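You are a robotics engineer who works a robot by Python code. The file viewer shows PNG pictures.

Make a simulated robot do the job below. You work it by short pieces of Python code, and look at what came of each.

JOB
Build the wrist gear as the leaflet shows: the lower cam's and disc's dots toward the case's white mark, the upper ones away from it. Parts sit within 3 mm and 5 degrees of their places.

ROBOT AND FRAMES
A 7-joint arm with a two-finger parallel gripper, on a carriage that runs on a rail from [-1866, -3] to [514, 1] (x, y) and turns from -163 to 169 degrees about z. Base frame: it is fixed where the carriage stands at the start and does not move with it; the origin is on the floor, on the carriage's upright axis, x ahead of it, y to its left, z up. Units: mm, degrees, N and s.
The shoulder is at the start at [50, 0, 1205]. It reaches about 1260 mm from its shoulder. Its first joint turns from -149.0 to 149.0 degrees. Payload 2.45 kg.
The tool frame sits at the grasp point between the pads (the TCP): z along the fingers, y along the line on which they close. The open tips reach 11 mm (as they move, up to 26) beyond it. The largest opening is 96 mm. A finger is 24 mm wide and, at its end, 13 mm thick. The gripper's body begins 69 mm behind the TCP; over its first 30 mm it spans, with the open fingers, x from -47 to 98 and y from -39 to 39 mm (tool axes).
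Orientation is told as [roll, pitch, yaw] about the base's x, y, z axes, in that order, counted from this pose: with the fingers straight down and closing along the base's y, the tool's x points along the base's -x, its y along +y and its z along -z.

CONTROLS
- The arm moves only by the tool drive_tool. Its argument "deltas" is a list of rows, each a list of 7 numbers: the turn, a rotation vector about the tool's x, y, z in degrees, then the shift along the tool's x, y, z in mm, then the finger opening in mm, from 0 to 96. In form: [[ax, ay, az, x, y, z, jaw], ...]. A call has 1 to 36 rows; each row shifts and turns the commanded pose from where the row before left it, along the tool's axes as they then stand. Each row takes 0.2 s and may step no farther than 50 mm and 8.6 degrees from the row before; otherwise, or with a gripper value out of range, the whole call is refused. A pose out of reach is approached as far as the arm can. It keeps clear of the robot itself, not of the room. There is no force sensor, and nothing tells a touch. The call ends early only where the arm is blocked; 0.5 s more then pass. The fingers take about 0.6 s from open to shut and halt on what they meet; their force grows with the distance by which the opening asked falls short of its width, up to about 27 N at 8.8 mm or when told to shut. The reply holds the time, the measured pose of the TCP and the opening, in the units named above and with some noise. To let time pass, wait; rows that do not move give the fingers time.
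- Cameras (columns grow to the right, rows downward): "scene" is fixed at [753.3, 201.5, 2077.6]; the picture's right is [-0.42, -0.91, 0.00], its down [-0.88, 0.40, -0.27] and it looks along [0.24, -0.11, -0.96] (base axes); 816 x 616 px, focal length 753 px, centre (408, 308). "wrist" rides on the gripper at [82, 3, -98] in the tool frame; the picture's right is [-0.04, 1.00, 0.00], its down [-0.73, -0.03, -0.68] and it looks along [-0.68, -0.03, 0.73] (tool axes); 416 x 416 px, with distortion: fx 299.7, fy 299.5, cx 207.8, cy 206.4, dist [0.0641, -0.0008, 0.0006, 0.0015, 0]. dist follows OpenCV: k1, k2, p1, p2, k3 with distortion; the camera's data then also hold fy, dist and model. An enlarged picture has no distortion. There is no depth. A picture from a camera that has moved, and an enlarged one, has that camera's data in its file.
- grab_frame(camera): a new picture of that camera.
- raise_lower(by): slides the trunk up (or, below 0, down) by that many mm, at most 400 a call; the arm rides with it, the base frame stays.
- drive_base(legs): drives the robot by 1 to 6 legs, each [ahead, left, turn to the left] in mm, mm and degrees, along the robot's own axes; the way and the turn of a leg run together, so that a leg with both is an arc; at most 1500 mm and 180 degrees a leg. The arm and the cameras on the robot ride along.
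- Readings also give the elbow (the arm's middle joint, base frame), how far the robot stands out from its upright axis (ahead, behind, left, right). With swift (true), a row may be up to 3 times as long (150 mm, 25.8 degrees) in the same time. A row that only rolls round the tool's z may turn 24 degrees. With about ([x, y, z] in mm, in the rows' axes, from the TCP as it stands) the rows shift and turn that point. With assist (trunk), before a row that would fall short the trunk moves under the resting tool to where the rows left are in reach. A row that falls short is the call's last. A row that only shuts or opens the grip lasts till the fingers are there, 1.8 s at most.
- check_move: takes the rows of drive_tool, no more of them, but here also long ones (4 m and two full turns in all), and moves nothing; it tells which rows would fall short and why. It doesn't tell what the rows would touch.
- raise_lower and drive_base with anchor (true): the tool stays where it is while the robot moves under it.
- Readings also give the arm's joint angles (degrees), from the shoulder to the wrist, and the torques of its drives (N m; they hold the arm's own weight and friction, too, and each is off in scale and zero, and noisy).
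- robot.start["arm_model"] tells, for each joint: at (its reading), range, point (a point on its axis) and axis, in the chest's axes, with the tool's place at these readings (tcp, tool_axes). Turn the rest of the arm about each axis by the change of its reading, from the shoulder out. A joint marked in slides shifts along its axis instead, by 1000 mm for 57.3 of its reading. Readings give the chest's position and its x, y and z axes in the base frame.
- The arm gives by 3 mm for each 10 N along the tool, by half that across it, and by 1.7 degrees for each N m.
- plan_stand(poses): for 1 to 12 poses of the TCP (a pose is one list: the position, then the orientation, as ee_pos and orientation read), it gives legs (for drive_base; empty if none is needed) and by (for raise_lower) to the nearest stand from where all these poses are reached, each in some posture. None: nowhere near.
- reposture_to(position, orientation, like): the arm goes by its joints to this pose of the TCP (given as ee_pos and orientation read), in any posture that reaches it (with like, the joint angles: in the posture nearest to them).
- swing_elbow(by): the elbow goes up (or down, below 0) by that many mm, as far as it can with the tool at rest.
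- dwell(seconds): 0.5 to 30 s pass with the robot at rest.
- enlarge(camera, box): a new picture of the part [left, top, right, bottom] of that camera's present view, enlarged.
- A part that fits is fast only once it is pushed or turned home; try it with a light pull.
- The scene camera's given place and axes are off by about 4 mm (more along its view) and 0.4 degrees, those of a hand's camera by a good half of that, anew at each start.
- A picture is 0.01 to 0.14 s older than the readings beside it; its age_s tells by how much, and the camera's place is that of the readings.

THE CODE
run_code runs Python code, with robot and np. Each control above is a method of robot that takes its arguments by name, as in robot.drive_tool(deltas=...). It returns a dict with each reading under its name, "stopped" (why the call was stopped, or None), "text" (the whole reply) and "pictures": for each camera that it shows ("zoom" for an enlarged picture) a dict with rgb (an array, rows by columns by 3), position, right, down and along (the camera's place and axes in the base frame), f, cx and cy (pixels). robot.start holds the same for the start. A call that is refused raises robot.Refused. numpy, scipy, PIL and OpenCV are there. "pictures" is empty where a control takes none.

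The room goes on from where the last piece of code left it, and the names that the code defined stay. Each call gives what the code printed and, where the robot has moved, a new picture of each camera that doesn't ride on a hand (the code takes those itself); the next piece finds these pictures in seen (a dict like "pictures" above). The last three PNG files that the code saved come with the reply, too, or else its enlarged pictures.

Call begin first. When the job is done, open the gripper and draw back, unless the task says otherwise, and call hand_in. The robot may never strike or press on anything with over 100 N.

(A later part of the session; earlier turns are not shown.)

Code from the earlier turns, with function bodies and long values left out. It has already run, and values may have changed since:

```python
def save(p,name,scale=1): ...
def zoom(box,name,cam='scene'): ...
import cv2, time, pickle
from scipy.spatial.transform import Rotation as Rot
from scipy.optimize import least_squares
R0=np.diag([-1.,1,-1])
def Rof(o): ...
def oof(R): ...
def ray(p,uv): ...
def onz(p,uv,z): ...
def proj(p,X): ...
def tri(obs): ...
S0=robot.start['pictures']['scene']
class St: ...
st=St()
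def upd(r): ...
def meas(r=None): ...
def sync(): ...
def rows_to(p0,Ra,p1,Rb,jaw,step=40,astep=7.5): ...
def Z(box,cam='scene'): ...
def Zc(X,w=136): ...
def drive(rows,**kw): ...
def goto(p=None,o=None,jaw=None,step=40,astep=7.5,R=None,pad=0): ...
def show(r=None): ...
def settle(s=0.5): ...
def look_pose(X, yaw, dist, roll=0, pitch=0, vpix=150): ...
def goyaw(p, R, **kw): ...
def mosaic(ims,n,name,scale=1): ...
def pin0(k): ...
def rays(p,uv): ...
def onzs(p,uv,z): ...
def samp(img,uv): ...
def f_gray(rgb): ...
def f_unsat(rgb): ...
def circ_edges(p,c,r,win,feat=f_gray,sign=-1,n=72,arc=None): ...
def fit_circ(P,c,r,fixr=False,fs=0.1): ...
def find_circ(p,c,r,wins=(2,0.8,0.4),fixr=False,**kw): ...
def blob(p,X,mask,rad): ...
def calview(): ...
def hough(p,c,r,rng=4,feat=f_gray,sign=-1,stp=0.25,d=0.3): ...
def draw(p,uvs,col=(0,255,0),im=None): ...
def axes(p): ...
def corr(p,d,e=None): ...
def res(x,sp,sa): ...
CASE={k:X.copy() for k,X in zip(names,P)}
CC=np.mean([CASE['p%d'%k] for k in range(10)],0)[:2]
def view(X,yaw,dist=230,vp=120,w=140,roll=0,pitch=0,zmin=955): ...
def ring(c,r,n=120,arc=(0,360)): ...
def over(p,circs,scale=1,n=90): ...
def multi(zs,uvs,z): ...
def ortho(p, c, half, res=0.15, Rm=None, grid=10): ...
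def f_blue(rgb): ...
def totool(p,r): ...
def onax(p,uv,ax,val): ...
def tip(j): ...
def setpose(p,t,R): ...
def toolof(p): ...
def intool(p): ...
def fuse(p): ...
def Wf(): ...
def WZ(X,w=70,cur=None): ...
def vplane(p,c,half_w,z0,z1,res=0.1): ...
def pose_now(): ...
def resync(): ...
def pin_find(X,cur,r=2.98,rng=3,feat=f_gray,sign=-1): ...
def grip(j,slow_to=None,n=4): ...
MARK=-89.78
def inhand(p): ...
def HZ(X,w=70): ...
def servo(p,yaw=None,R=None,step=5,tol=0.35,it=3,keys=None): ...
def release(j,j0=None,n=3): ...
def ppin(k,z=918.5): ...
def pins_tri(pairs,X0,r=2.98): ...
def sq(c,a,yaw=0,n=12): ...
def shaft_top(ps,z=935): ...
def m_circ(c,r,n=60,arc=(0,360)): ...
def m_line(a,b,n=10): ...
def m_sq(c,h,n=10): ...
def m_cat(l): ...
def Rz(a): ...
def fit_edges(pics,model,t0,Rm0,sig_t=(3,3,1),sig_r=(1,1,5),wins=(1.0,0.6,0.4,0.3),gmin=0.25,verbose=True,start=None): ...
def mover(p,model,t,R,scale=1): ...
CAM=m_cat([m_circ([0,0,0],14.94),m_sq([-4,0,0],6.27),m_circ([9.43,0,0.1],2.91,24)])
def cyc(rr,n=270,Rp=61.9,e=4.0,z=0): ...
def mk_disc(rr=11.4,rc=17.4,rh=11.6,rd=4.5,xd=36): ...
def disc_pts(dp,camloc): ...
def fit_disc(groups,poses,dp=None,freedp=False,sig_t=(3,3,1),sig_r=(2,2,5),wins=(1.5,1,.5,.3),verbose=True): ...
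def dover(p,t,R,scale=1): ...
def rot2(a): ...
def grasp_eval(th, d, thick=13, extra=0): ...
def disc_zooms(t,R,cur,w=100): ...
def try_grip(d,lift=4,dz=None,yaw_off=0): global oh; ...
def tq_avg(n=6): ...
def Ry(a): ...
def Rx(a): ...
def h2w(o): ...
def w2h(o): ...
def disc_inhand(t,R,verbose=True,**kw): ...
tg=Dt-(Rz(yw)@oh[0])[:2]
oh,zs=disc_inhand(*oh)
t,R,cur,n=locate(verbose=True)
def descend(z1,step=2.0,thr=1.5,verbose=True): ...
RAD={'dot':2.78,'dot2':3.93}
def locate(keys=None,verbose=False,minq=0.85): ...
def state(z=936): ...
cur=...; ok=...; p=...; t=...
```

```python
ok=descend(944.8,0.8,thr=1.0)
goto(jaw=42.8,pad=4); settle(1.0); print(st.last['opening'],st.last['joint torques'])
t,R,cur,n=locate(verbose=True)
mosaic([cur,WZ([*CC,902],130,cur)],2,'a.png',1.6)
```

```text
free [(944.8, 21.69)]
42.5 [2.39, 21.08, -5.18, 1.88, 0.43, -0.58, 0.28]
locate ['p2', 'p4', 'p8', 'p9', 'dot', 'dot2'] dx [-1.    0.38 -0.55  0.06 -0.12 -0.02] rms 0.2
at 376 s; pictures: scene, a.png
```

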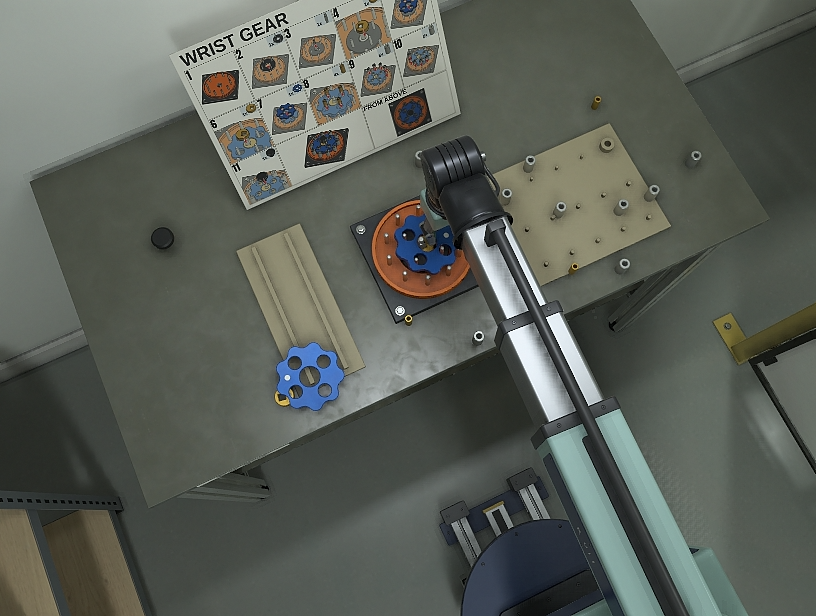

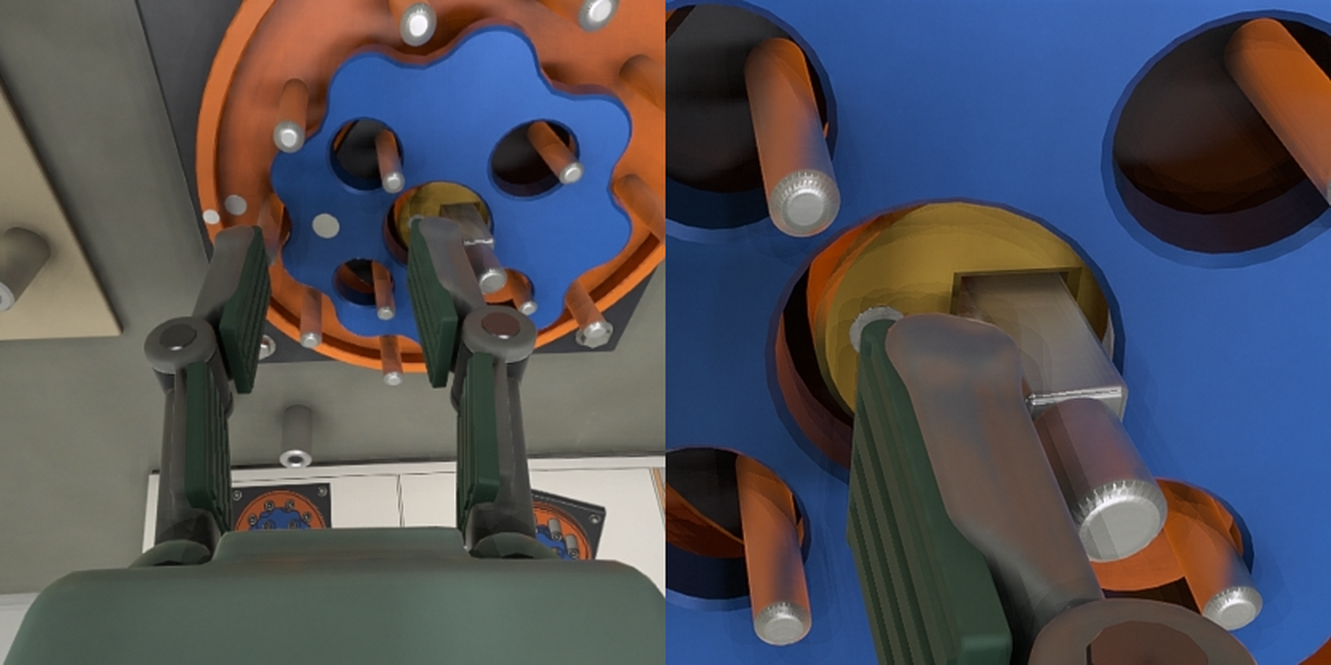

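```python
st.p,st.R=t.copy(),R
goto(st.p+[0,-1,1]); goto(st.p+[0,0,25],step=6); goto([CC[0]-10,CC[1],975],0,jaw=96); settle()
def disc_case(t0,R0_,verbose=True,w=110,**kw):
    t,R,cur,n=locate(verbose=verbose)
    if n>=3: st.p,st.R=t.copy(),R
    zs=[WZ(np.array(t0)+[a,b,0],w,cur) for a,b in((27,27),(27,-27),(-28,27),(-28,-27))]; zs=[z for z in zs if z is not None]
    (o,),_=fit_disc([zs],[(np.array(t0,float),R0_)],verbose=False,**{**dict(sig_t=(3,3,3),sig_r=(5,5,5),wins=(3,2,1.2,.6,.3)),**kw})
    n_=o[1][:,2]; print('disc-CC',o[0]-[*CC,0],'normal tilt x,y deg',np.degrees(n_[:2]),'yaw-MARK',round((np.degrees(np.arctan2(o[1][1,0],o[1][0,0]))-MARK+90)%180-90,2))
    return o,zs,cur
oA,zs,cur=disc_case([CC[0],CC[1]-7,910],Rz(MARK))
mosaic([cur]+[dover(p,*oA) for p in zs]+[WZ([*CC,905],80,cur)],3,'a.png',1.2)
```

```text
locate ['p0', 'p2', 'p3', 'p4', 'p5', 'p6', 'p7', 'p8', 'p9', 'dot', 'dot2'] dx [-0.97  0.35  0.15  0.02 -0.01  0.04] rms 0.14
disc-CC [  0.02  -7.17 910.6 ] normal tilt x,y deg [ 1.83 -4.38] yaw-MARK -0.04
at 380 s; pictures: scene, a.png
```

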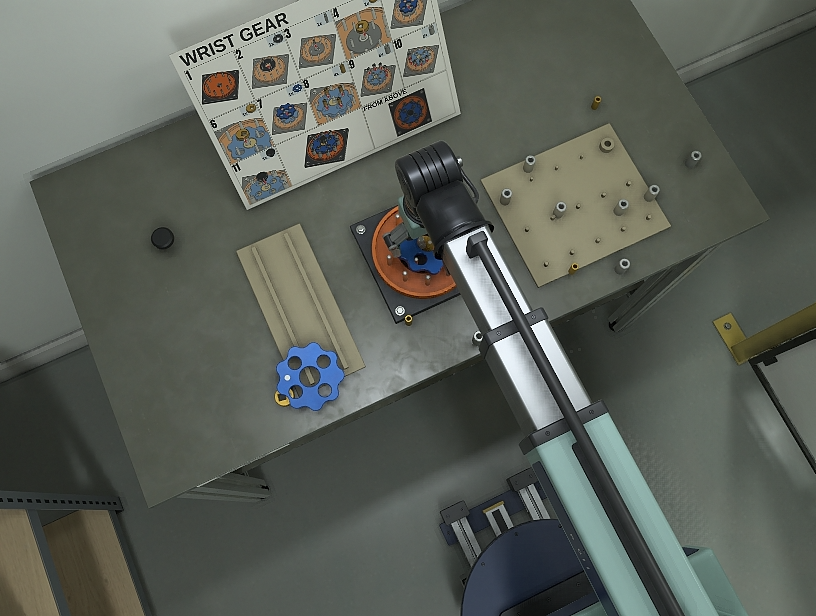

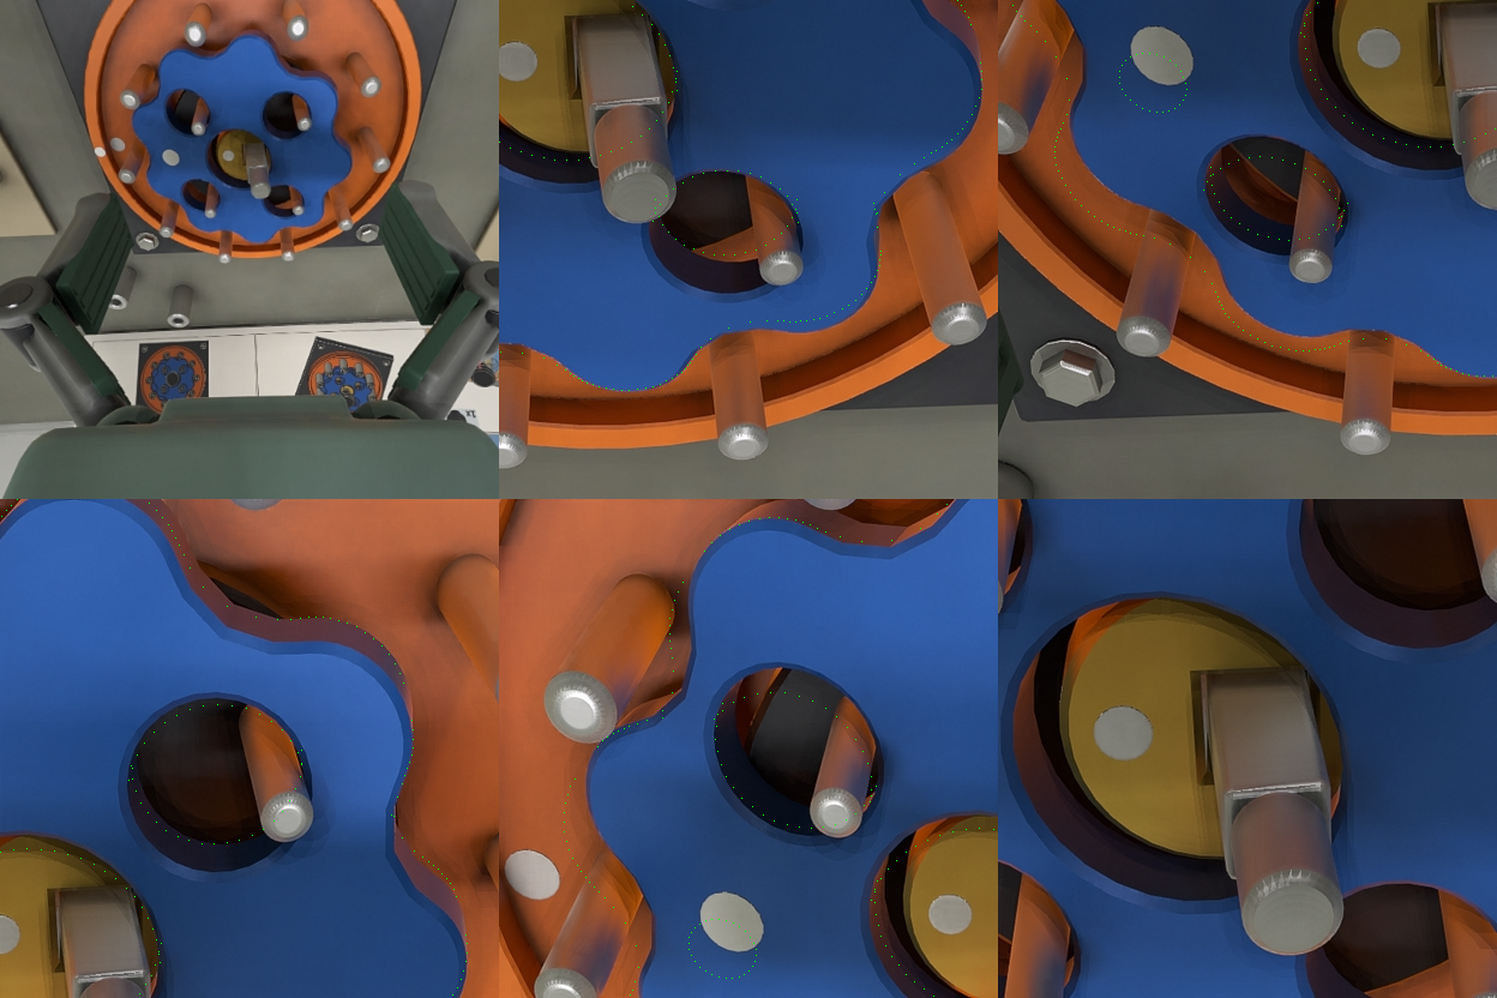

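```python
for tl,z in((9,909),(13,909),(17,908)):
    (o,),_=fit_disc([zs],[(np.array([CC[0],CC[1]-8,z]),Rz(MARK)@Ry(tl))],sig_t=(3,3,3),sig_r=(8,8,5),wins=(3,2,1.2,.6,.3),verbose=True)
    if tl==13: oA=o
print(oA[0]-[*CC,0])
mosaic([dover(p,*oA) for p in zs],4,'a.png')
```

```text
disc [1133.1    -5.37  908.07] [  0.3   10.58 -90.16]
  n 548 med 0.059 
disc [1133.1    -5.37  908.07] [  0.3   10.59 -90.16]
  n 548 med 0.059 
disc [1133.1    -5.37  908.07] [  0.3   10.59 -90.16]
  n 547 med 0.059 
[ -0.32  -7.25 908.07]
at 380 s; pictures: a.png
```

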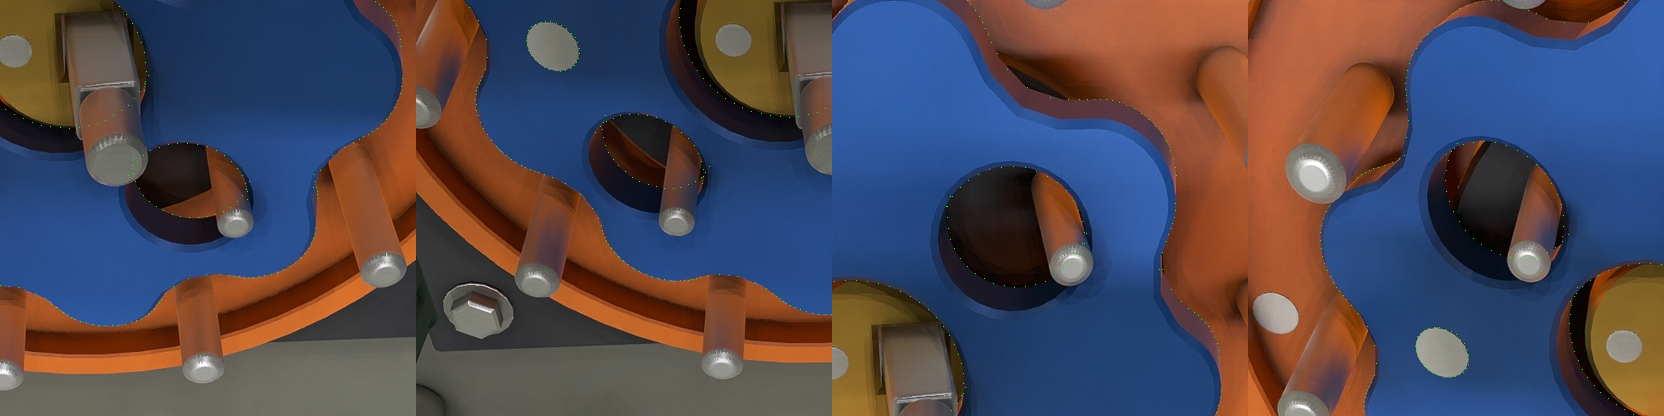

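```python
goto([CC[0],CC[1]+4,975],-90,jaw=46); cur=servo([CC[0],CC[1]+4,945],-90,tol=0.8,it=2)
ok=descend(935,0.8,thr=1.0); print(st.p)
w0=Wf()
if not ok:
    for k in range(3):
        r=goto(st.p+[0,0.8,-0.2]); print(r['joint torques'])
settle(); oA,zs,cur=disc_case([CC[0],CC[1]-5,903],Rz(MARK))
mosaic([w0,cur],2,'a.png',1.5)
```

```text
err [-0.61  0.06  0.51] [ 0.01  0.1  -0.01] 5
contact [(944.7, 20.63), (943.9, 20.58), (943.1, 20.67), (942.3, 21.13), (941.5, 20.5), (940.7, 20.62), (939.9, 20.61), (939.1, 20.68), (938.3, 21.17), (937.5, 20.57), (936.7, 20.46), (935.9, 19.42)] 19.53
[1132.81    5.94  935.91]
[1.73, 18.95, -4.68, 2.0, 0.45, -0.53, 0.34]
[2.68, 21.4, -5.69, 1.19, 0.46, -0.68, 0.25]
[2.03, 21.04, -5.39, 1.36, 0.44, -0.57, 0.32]
locate ['p3', 'p4', 'p5', 'p6', 'p7'] dx [ 1.04 -0.44  0.07 -0.06 -0.04  0.09] rms 0.27
disc-CC [ -0.25  -2.57 901.29] normal tilt x,y deg [0.01 0.04] yaw-MARK -0.6
at 393 s; pictures: scene, a.png
```

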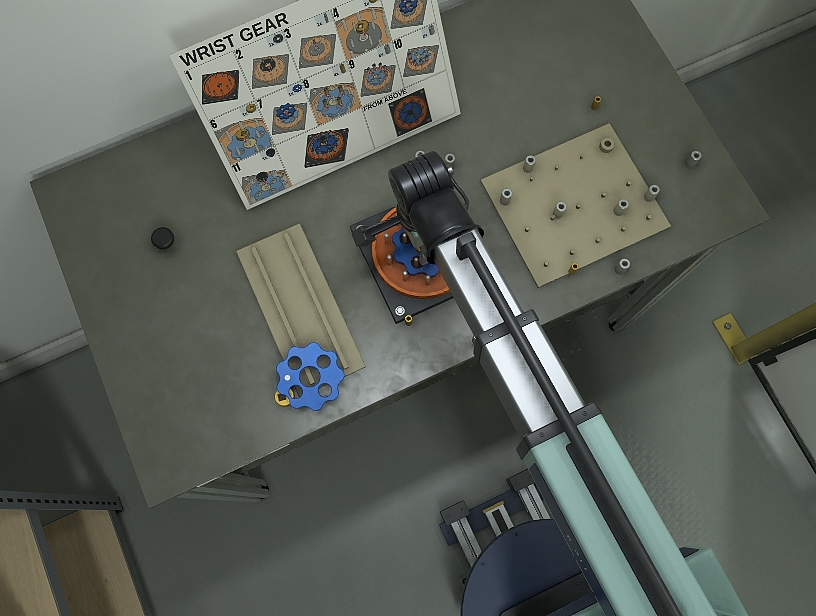

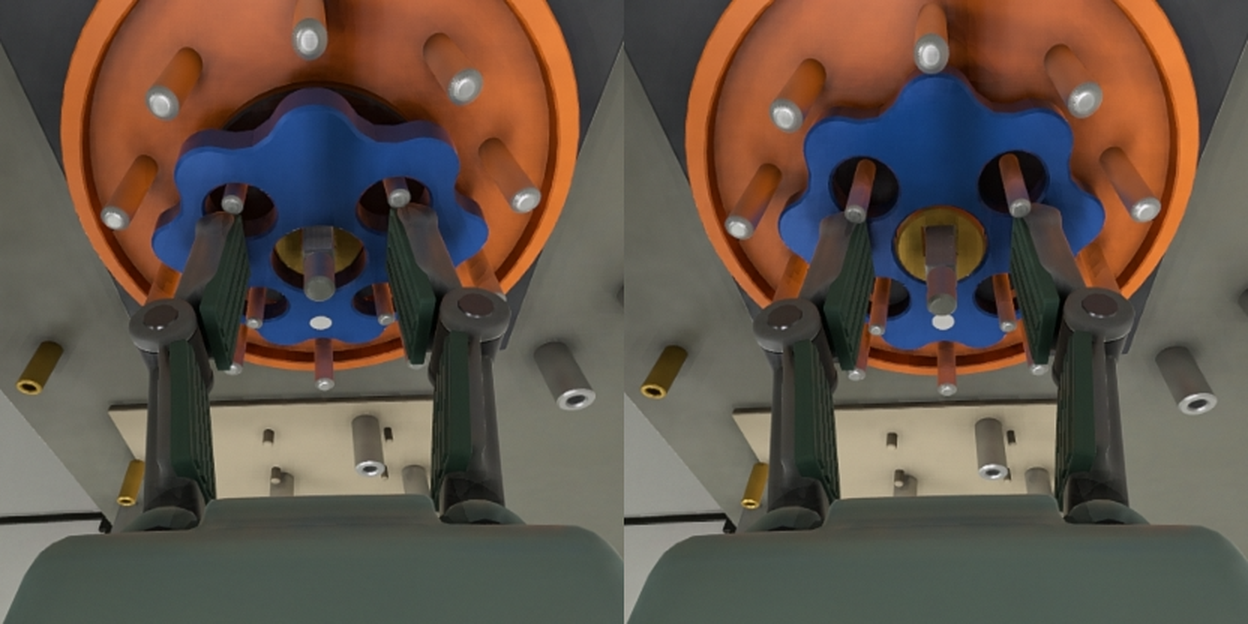

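```python
def drag(o,target,ztop,yc=0,press=1.3):
    # straddle the shaft, press lightly on the disc, and move it to target (xy rel. CC, yaw error 0)
    e=np.array(target)-(o[0][:2]-CC); ye=-((np.degrees(np.arctan2(o[1][1,0],o[1][0,0]))-MARK+90)%180-90)
    zc=ztop+tip(st.jaw); goto([CC[0],CC[1]+yc,zc+3],-90,step=3); ok=descend(zc-3,0.7,thr=press,verbose=False); print('contact' if not ok else 'none',st.p[2]-zc)
    goto(st.p+[e[0],e[1],0],oof(st.R)[2]+ye,step=0.7,astep=0.4); settle(); goto(st.p+[0,0,8],step=3); settle()
goto([CC[0],CC[1],935]); drag(oA,[0,-4.1],901.3)
oA,zs,cur=disc_case([CC[0],CC[1]-4,901.3],Rz(MARK))
mosaic([cur]+[dover(p,*oA) for p in zs[2:]],3,'a.png',1.2)
```

```text
contact 0.8999999999998636
locate ['p3', 'p4', 'p5', 'p6', 'p7'] dx [-0.75  0.18  0.22 -0.02 -0.04 -0.01] rms 0.24
disc-CC [ -0.14  -3.11 901.3 ] normal tilt x,y deg [-0.01 -0.01] yaw-MARK -0.47
at 399 s; pictures: scene, a.png
```

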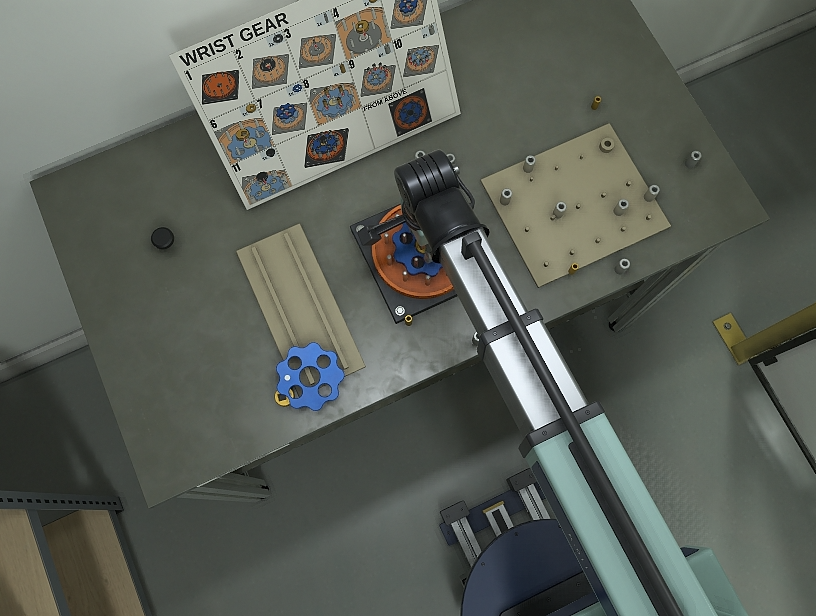

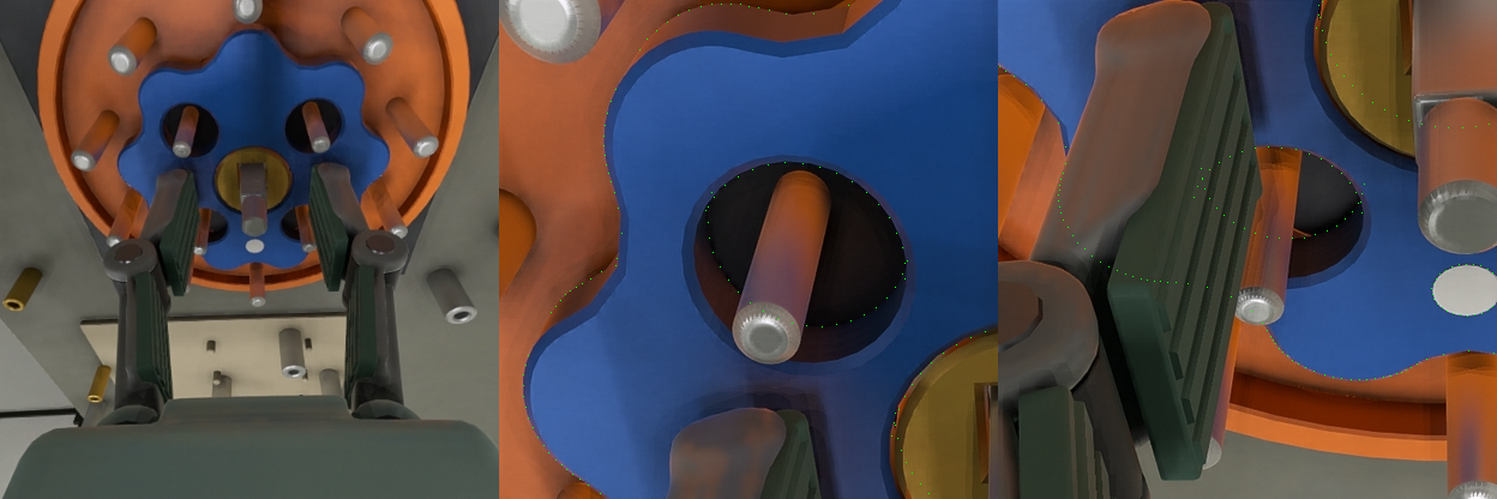

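```python
drag(oA,[0.1,-4.7],901.3)
goto([CC[0],CC[1],975],step=10); goto([CC[0]-10,CC[1],975],0,jaw=96); settle()
oA,zs,cur=disc_case([CC[0],CC[1]-4,901.3],Rz(MARK))
a=WZ([CC[0],CC[1]-4,902],70,cur); t,R,q=fit_edges([a],CAM,[CC[0],CC[1]-4,901.36],Rz(MARK),sig_t=(3,3,0.01),sig_r=(.01,.01,5),wins=(.6,.4,.3)); print(t[:2]-CC)
def out_pins(cur,z=920.3):
    P_=[]
    for k in range(4):
        p=WZ(ppin(k,z),70,cur); c=hough(p,ppin(k,z),2.98,rng=2,feat=f_unsat); o=find_circ(p,c,2.98,wins=(0.5,0.3),feat=f_unsat,fixr=True); P_.append(o[0]); print('  pin',k,(o[0]-ppin(k,z))[:2],round(o[2],2))
    P_=np.array(P_); c=P_.mean(0); print('plate',c[:2]-CC,np.mean((np.degrees(np.arctan2(*(P_-c).T[1::-1]))-MARK)%90-45)); return P_
out_pins(cur)
mosaic([cur,mover(a,CAM,t,R)],2,'a.png',1.5)
```

```text
contact -0.5000000000002274
locate ['p0', 'p2', 'p3', 'p4', 'p5', 'p6', 'p7', 'p8', 'p9', 'dot', 'dot2'] dx [ 0.31 -0.1   0.02  0.03 -0.03 -0.05] rms 0.12
disc-CC [  0.02  -3.47 901.16] normal tilt x,y deg [0.04 0.14] yaw-MARK -0.31
fit [1133.14   -2.1   901.36] [  0.     0.   -89.95] inliers/pt 0.39 med 0.100
[-0.27 -3.98]
  pin 0 [-0.61  0.02] 1.0
  pin 1 [-0.31 -0.06] 1.0
  pin 2 [-0.17  0.33] 0.99
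  pin 3 [-0.5   0.38] 0.97
plate [-0.4   0.17] -0.42590113882576297
at 410 s; pictures: scene, a.png
```

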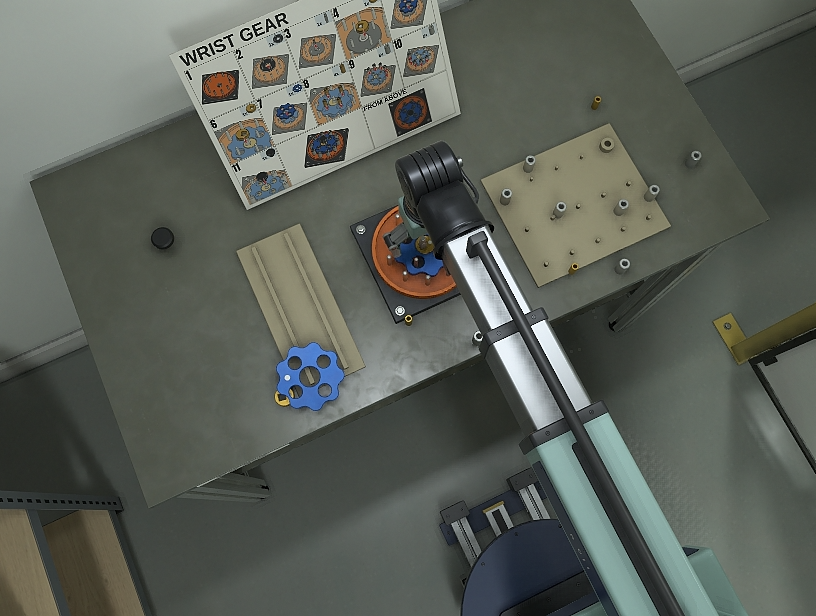

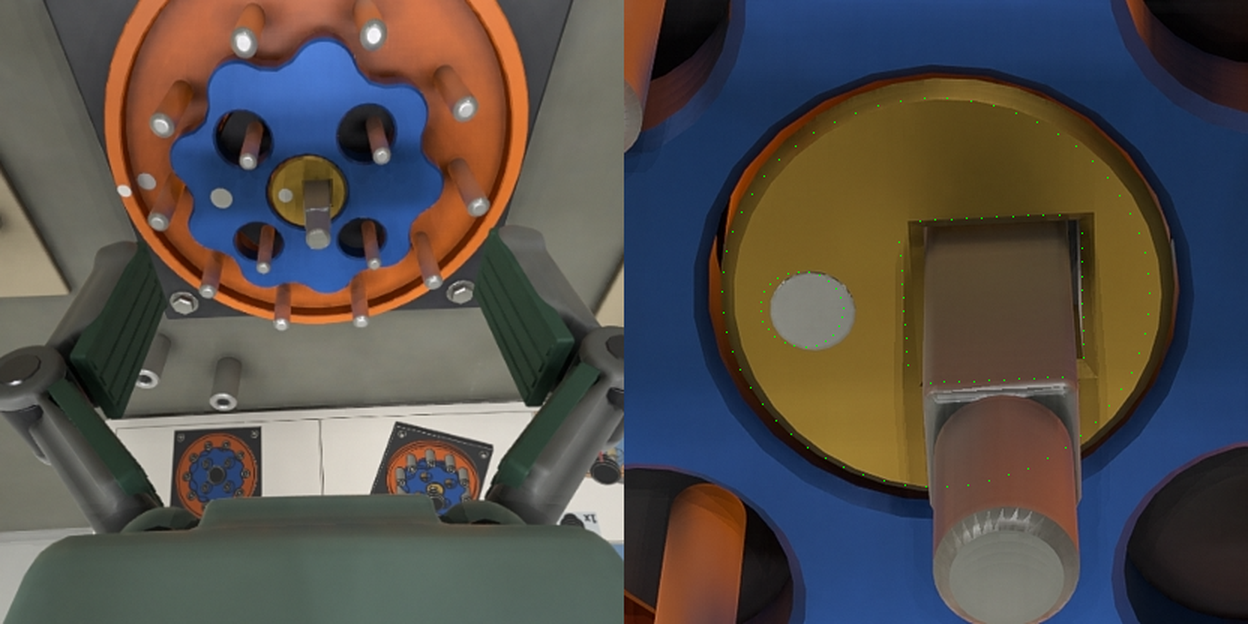

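```python
goto([1100,100,1000],-20); p,R=look_pose([1014,262,880],-20,185,0,0,130); goto(p,R=R); cur=resync()
nB=np.array([-0.14,-0.07,0.988]); RB=Rot.align_vectors([nB],[[0,0,1]])[0].as_matrix()@Rz(69.5)
zs=[WZ([1014+a,262+b,880],110,cur) for a,b in((25,25),(25,-25),(-25,25),(-25,-25))]
(oB,),_=fit_disc([zs],[(np.array([1013.6,261.3,880.]),RB)],sig_t=(3,3,3),sig_r=(5,5,5),wins=(3,2,1.2,.6,.3)); print(oB[1][:,2],np.degrees(np.arccos(oB[1][2,2])))
mosaic([cur]+[dover(p,*oB) for p in zs]+[WZ([1004,308,870],80,cur)],3,'a.png',1.2)
```

```text
disc [1014.46  261.99  880.97] [-6.93 -5.5  69.11]
  n 621 med 0.063 
[-0.15 -0.05  0.99] 8.839879893133295
at 413 s; pictures: scene, a.png
```

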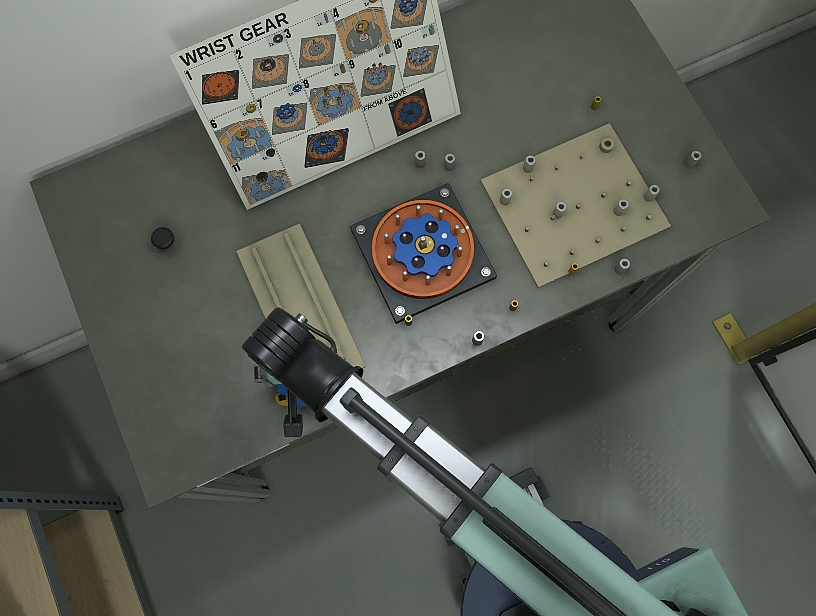

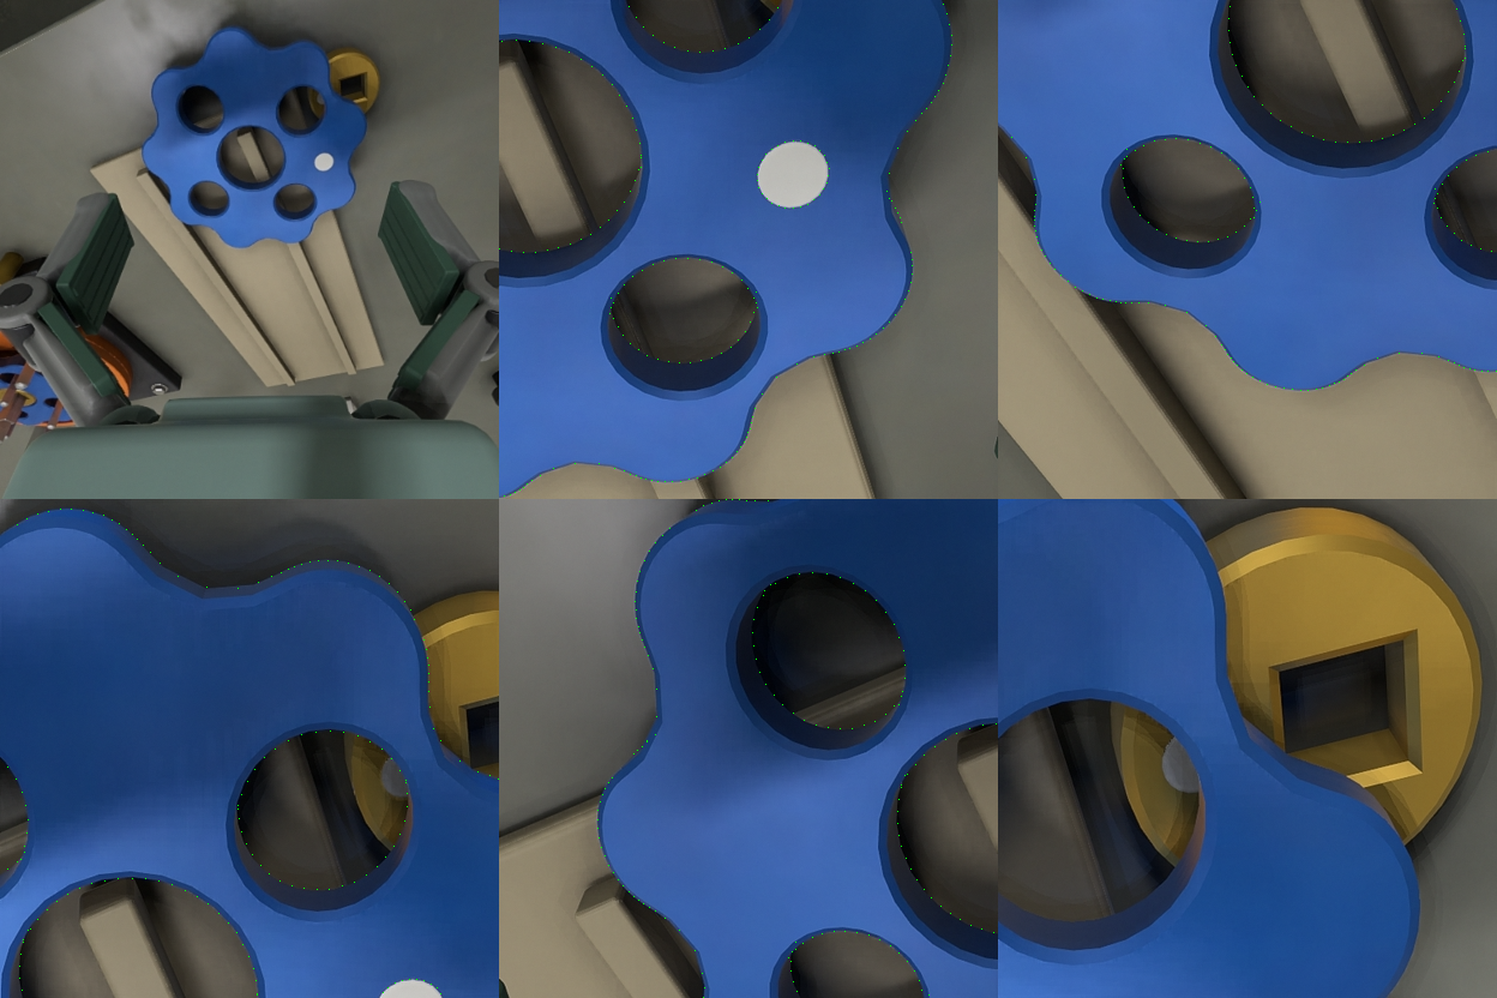

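```python
GB=np.array([0.05,-32.45,-19.8])
H=oB[1]@Rz(-90); p=oB[0]-H@GB; goto(p+H@[0,0,40],R=H@R0,jaw=50,step=15,astep=3); goto(p+H@[0,0,14],step=6); settle()
oh,zs=disc_inhand(*w2h(oB)); ow=h2w(oh)
H=ow[1]@Rz(-90); p=ow[0]-H@GB; goto(p+H@[0,0,8],R=H@R0,step=3); base=tq_avg(2); goto(p+H@[0,0,4],step=2); print(tq_avg(2)-base); goto(p,step=2); print(tq_avg(2)-base)
oh,zs=disc_inhand(*w2h(ow))
mosaic([Wf(),HZ([0,25,-20],80),HZ([0,-25,-20],80)],3,'a.png',1.2)
```

```text
disc [  0.55 -32.93 -33.05] [-0.31 -0.03 89.87]
  n 420 med 0.057 
[ 0.17  0.13 -0.23 -0.18 -0.01  0.   -0.02]
[ 0.07  0.12 -0.74 -0.37 -0.01  0.01  0.  ]
disc [ -0.45 -32.49 -20.12] [ 0.16 -0.07 89.84]
  n 379 med 0.060
at 422 s; pictures: scene, a.png
```

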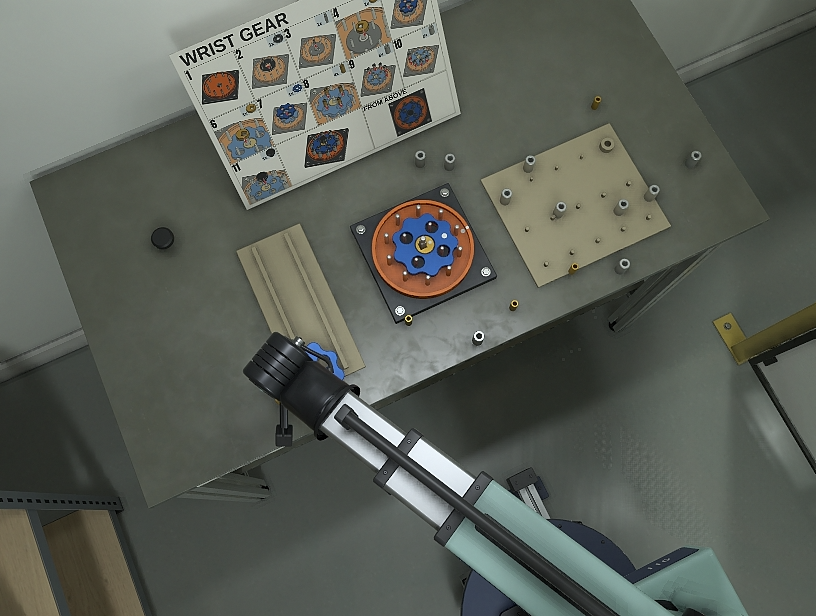

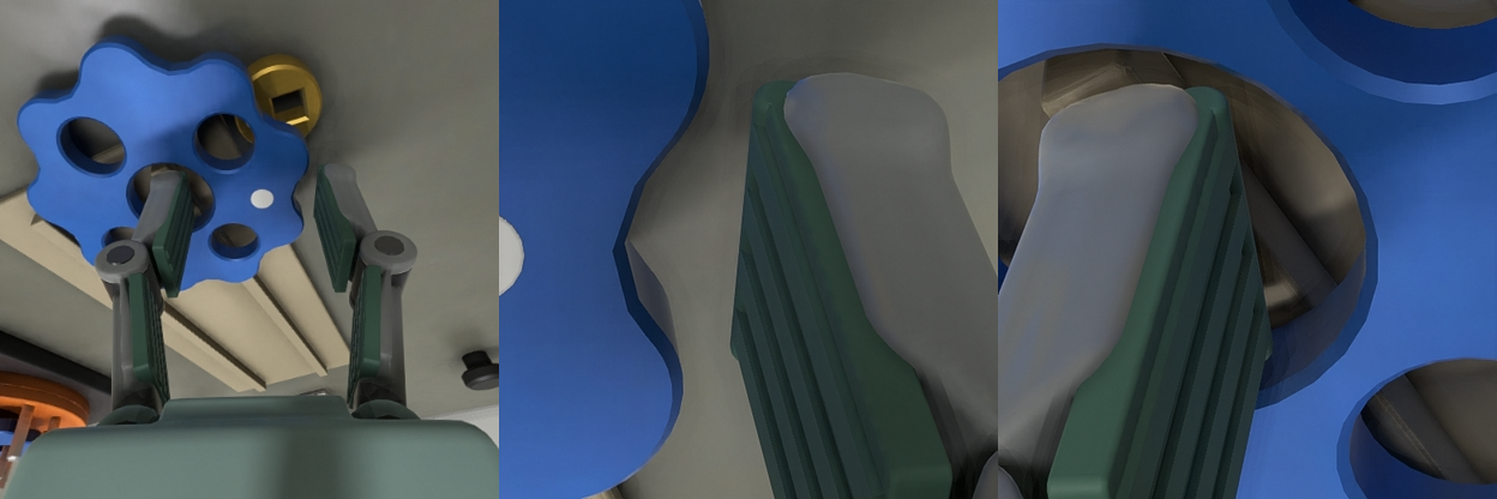

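```python
goto(st.p+H@[-0.45,0,-0.2]); print(grip(28,40)); oh,zs=disc_inhand(*oh)
goto(st.p+[0,0,8],step=2); settle(); oh,zs=disc_inhand(*oh)
goto(st.p+[0,0,40],step=8); goto([1140,262,945],0,step=15,astep=3); cur=resync(); oh,zs=disc_inhand(*oh)
print(onz(S0,(256,248),873),onz(S0,(290,234),873),onz(S0,(349,367),873))
mosaic([cur,cv2.resize(ortho(cur,[1140,230,873],110,0.4,grid=20),(416,416))],2,'a.png',1.6)
```

```text
41.0
disc [  0.29 -32.54 -20.12] [ 0.28 -0.02 90.08]
  n 387 med 0.059 
disc [  0.31 -32.56 -20.1 ] [ 0.28 -0.02 90.1 ]
  n 392 med 0.053 
disc [  0.32 -32.58 -20.21] [ 0.16  0.07 90.04]
  n 390 med 0.068 
[1262.01  252.02  873.  ] [1261.44  189.95  873.  ] [1007.83  190.18  873.  ]
at 431 s; pictures: scene, a.png
```

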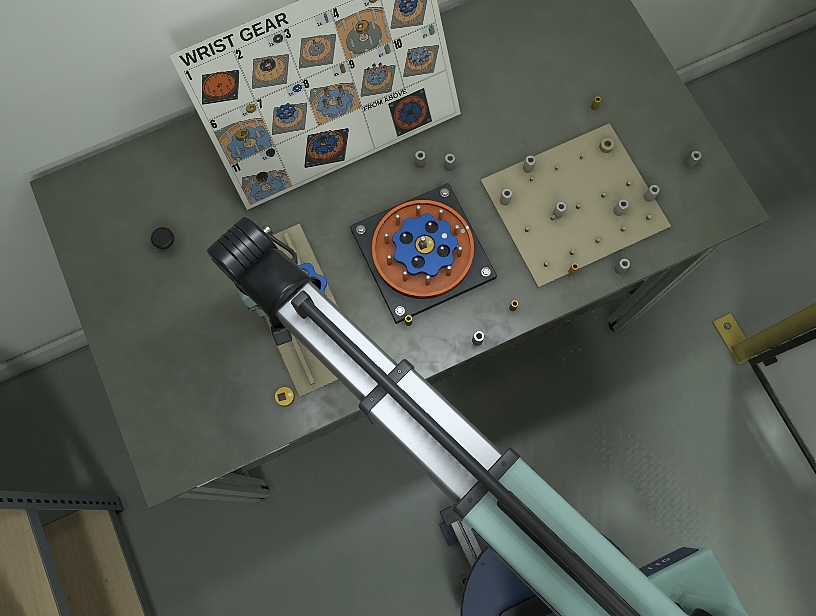

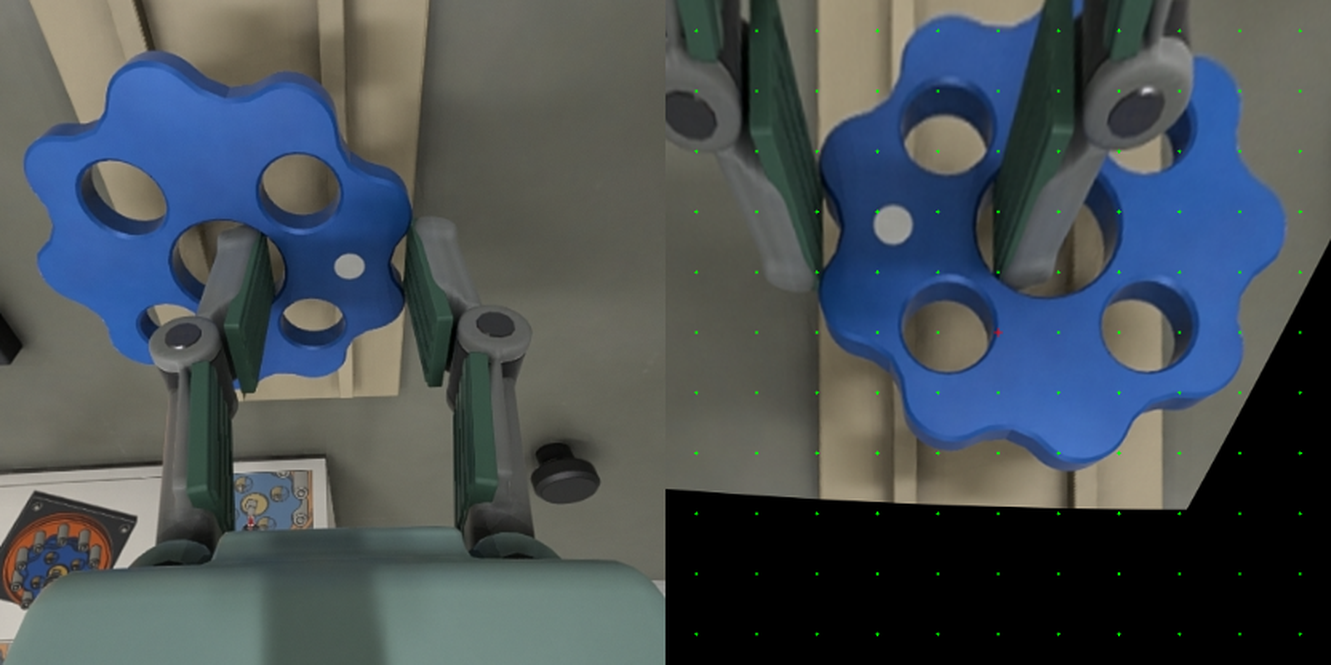

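```python
goto([1160,263.5,912],0,step=8); descend(901,1.0,thr=1.2); release(50,38,n=3); oBr=h2w(oh); print(oBr[0])
goto(st.p+[0,0,15],step=5); goto(st.p+[0,0,40],step=15)
c2=onz(seen['scene'],(284,396),870.4)+[-5,5,0]; print(c2)
goto([c2[0],c2[1],940],0,jaw=60); cur=resync(); h=WZ(c2,90,cur); c=hough(h,c2,14.94,rng=8,sign=0,stp=0.4); print(c)
mosaic([cur,cv2.resize(ortho(h,c,20,0.1,grid=5),(416,416))],2,'a.png',1.5)
```

```text
contact [(911.0, 24.09), (910.0, 24.44), (909.0, 24.24), (908.0, 24.2), (907.0, 24.31), (906.0, 24.3), (905.0, 24.15), (904.0, 24.26), (903.0, 23.55), (902.0, 22.15)] 21.8
[1160.32  230.92  881.79]
[1003.49  309.23  870.4 ]
[1003.89  312.43  870.4 ]
at 444 s; pictures: scene, a.png
```

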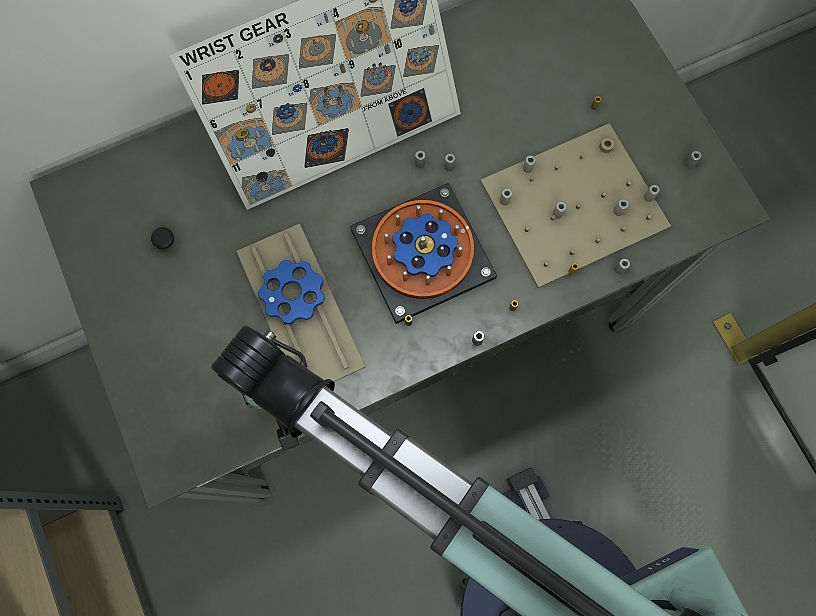

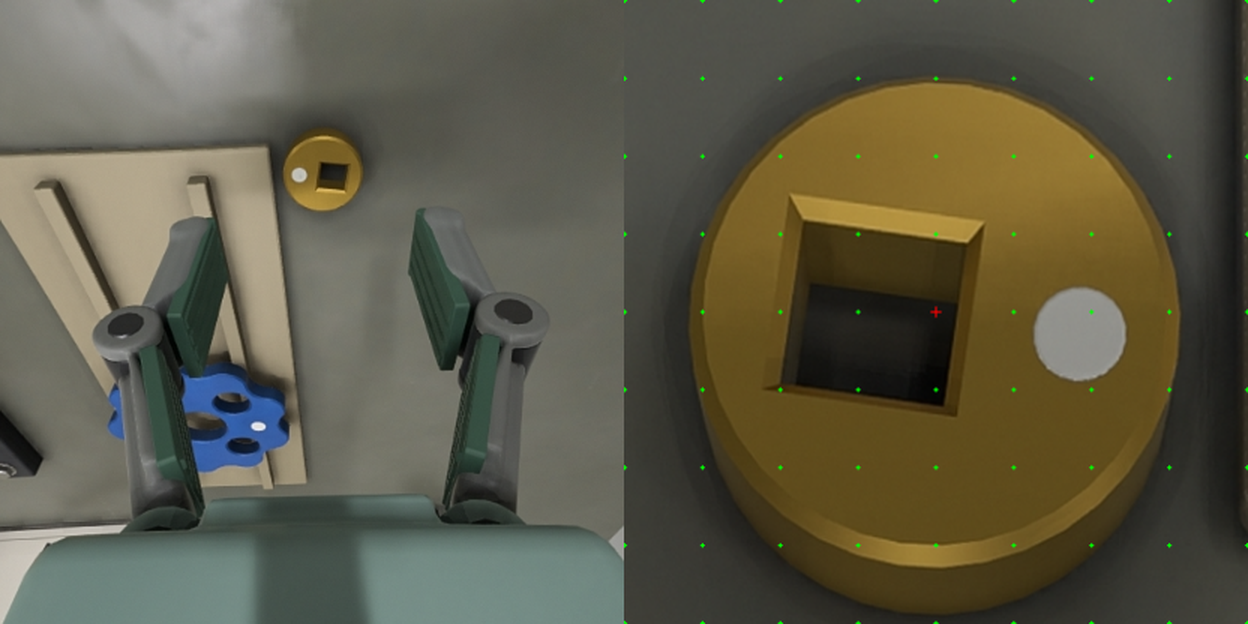

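```python
goto([c[0],c[1],940],81.7,jaw=41); goto([c[0],c[1],910],step=8); cur=resync()
h=WZ(c,75,cur); c=hough(h,c,14.94,rng=2.5,sign=0); t,R,q=fit_edges([h],CAM,c,Rz(-98.3),sig_t=(3,3,0.3),sig_r=(.01,.01,5))
yw=Rot.from_matrix(R).as_euler('xyz',degrees=True)[2]+180
goto([t[0],t[1]+0.3,896],yw,step=5); ok=descend(888,2,thr=1.2); w0=Wf()
print(grip(20,30)); goto(st.p+[0,0,20],step=5); goto(st.p+[0,0,80],step=20); settle()
h=HZ([0,0,-17.6],100); c=hough(h,[0,0,-18.3],14.94,rng=2.5,sign=0)
tc,Rc,q=fit_edges([h],CAM,c,Rz(180),sig_t=(3,3,0.7),sig_r=(1,1,5))
mosaic([w0,mover(h,CAM,tc,Rc)],2,'a.png',1.5)
```

```text
fit [1004.13  309.72  870.72] [ -0.   -0.  -98.2] inliers/pt 0.40 med 0.055
free [(894.0, 18.92), (892.0, 18.94), (890.0, 18.93), (888.0, 19.02)]
31.5
fit [  1.32  -0.18 -19.01] [  0.43  -0.11 179.54] inliers/pt 0.81 med 0.028
at 457 s; pictures: scene, a.png
```

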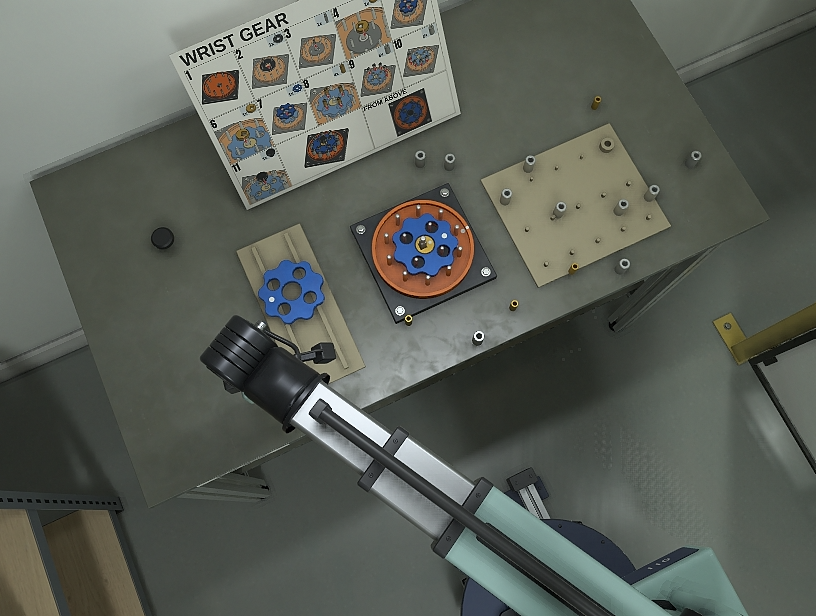

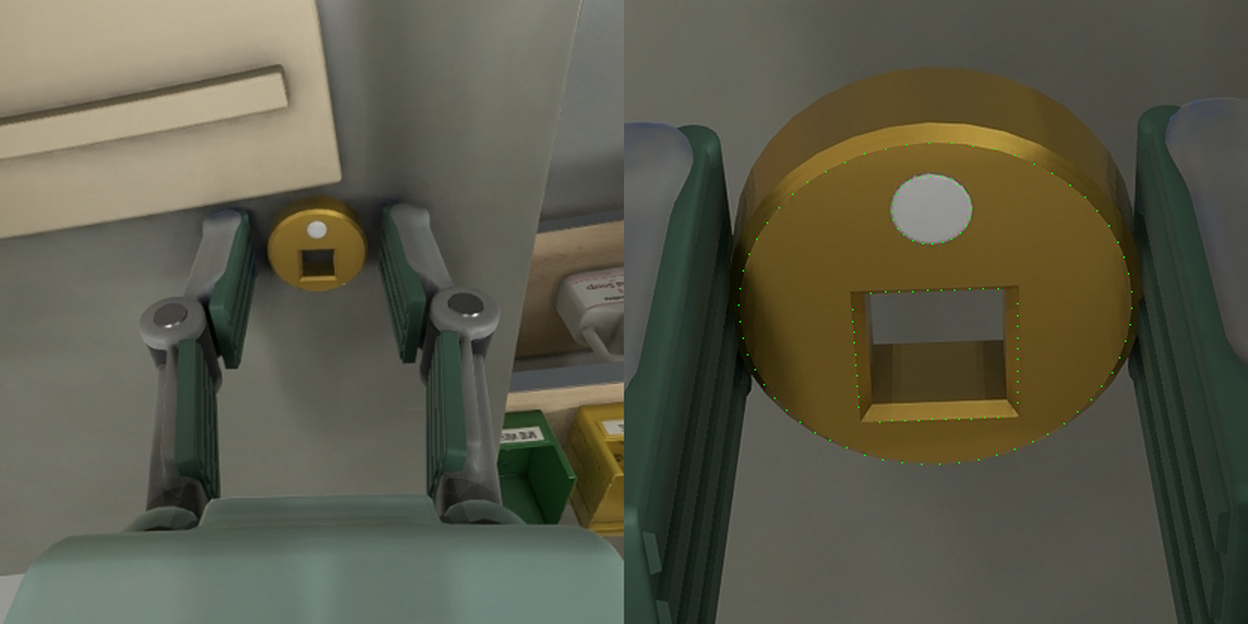

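```python
goto([st.p[0],st.p[1],990],step=15); goto([1080,140,990],0,astep=6)
yw=MARK+180-Rot.from_matrix(Rc).as_euler('xyz',degrees=True)[2]; hole=tc+Rc@[-4,0,0]; tg=CC-(Rz(yw)@hole)[:2]
goto([*tg,990],yw,astep=6); goto([*tg,985]); settle(); t,R,cur,n=locate(verbose=True); st.p,st.R=t,R
def shaft_xy(cur,z=934.6):
    p=WZ([*CC,928],60,cur); c=hough(p,[*CC,z],4.5,rng=2.5,sign=0); o=find_circ(p,c,4.5,wins=(.4,.3),sign=0,fixr=True); print('shaft-CC',o[0][:2]-CC,round(o[2],2)); return o[0],p
s,p=shaft_xy(cur)
mosaic([cur,over(p,[(s,4.5)]),cv2.resize(ortho(p,[*CC,921.3],12,0.05,grid=5),(416,416))],3,'a.png',1.3)
```

```text
locate ['p2', 'p3', 'p4', 'p5', 'p6', 'p7', 'p8'] dx [ 0.06 -0.66  0.19 -0.02 -0.02  0.02] rms 0.09
shaft-CC [ 1.03 -1.44] 0.4
at 466 s; pictures: scene, a.png
```

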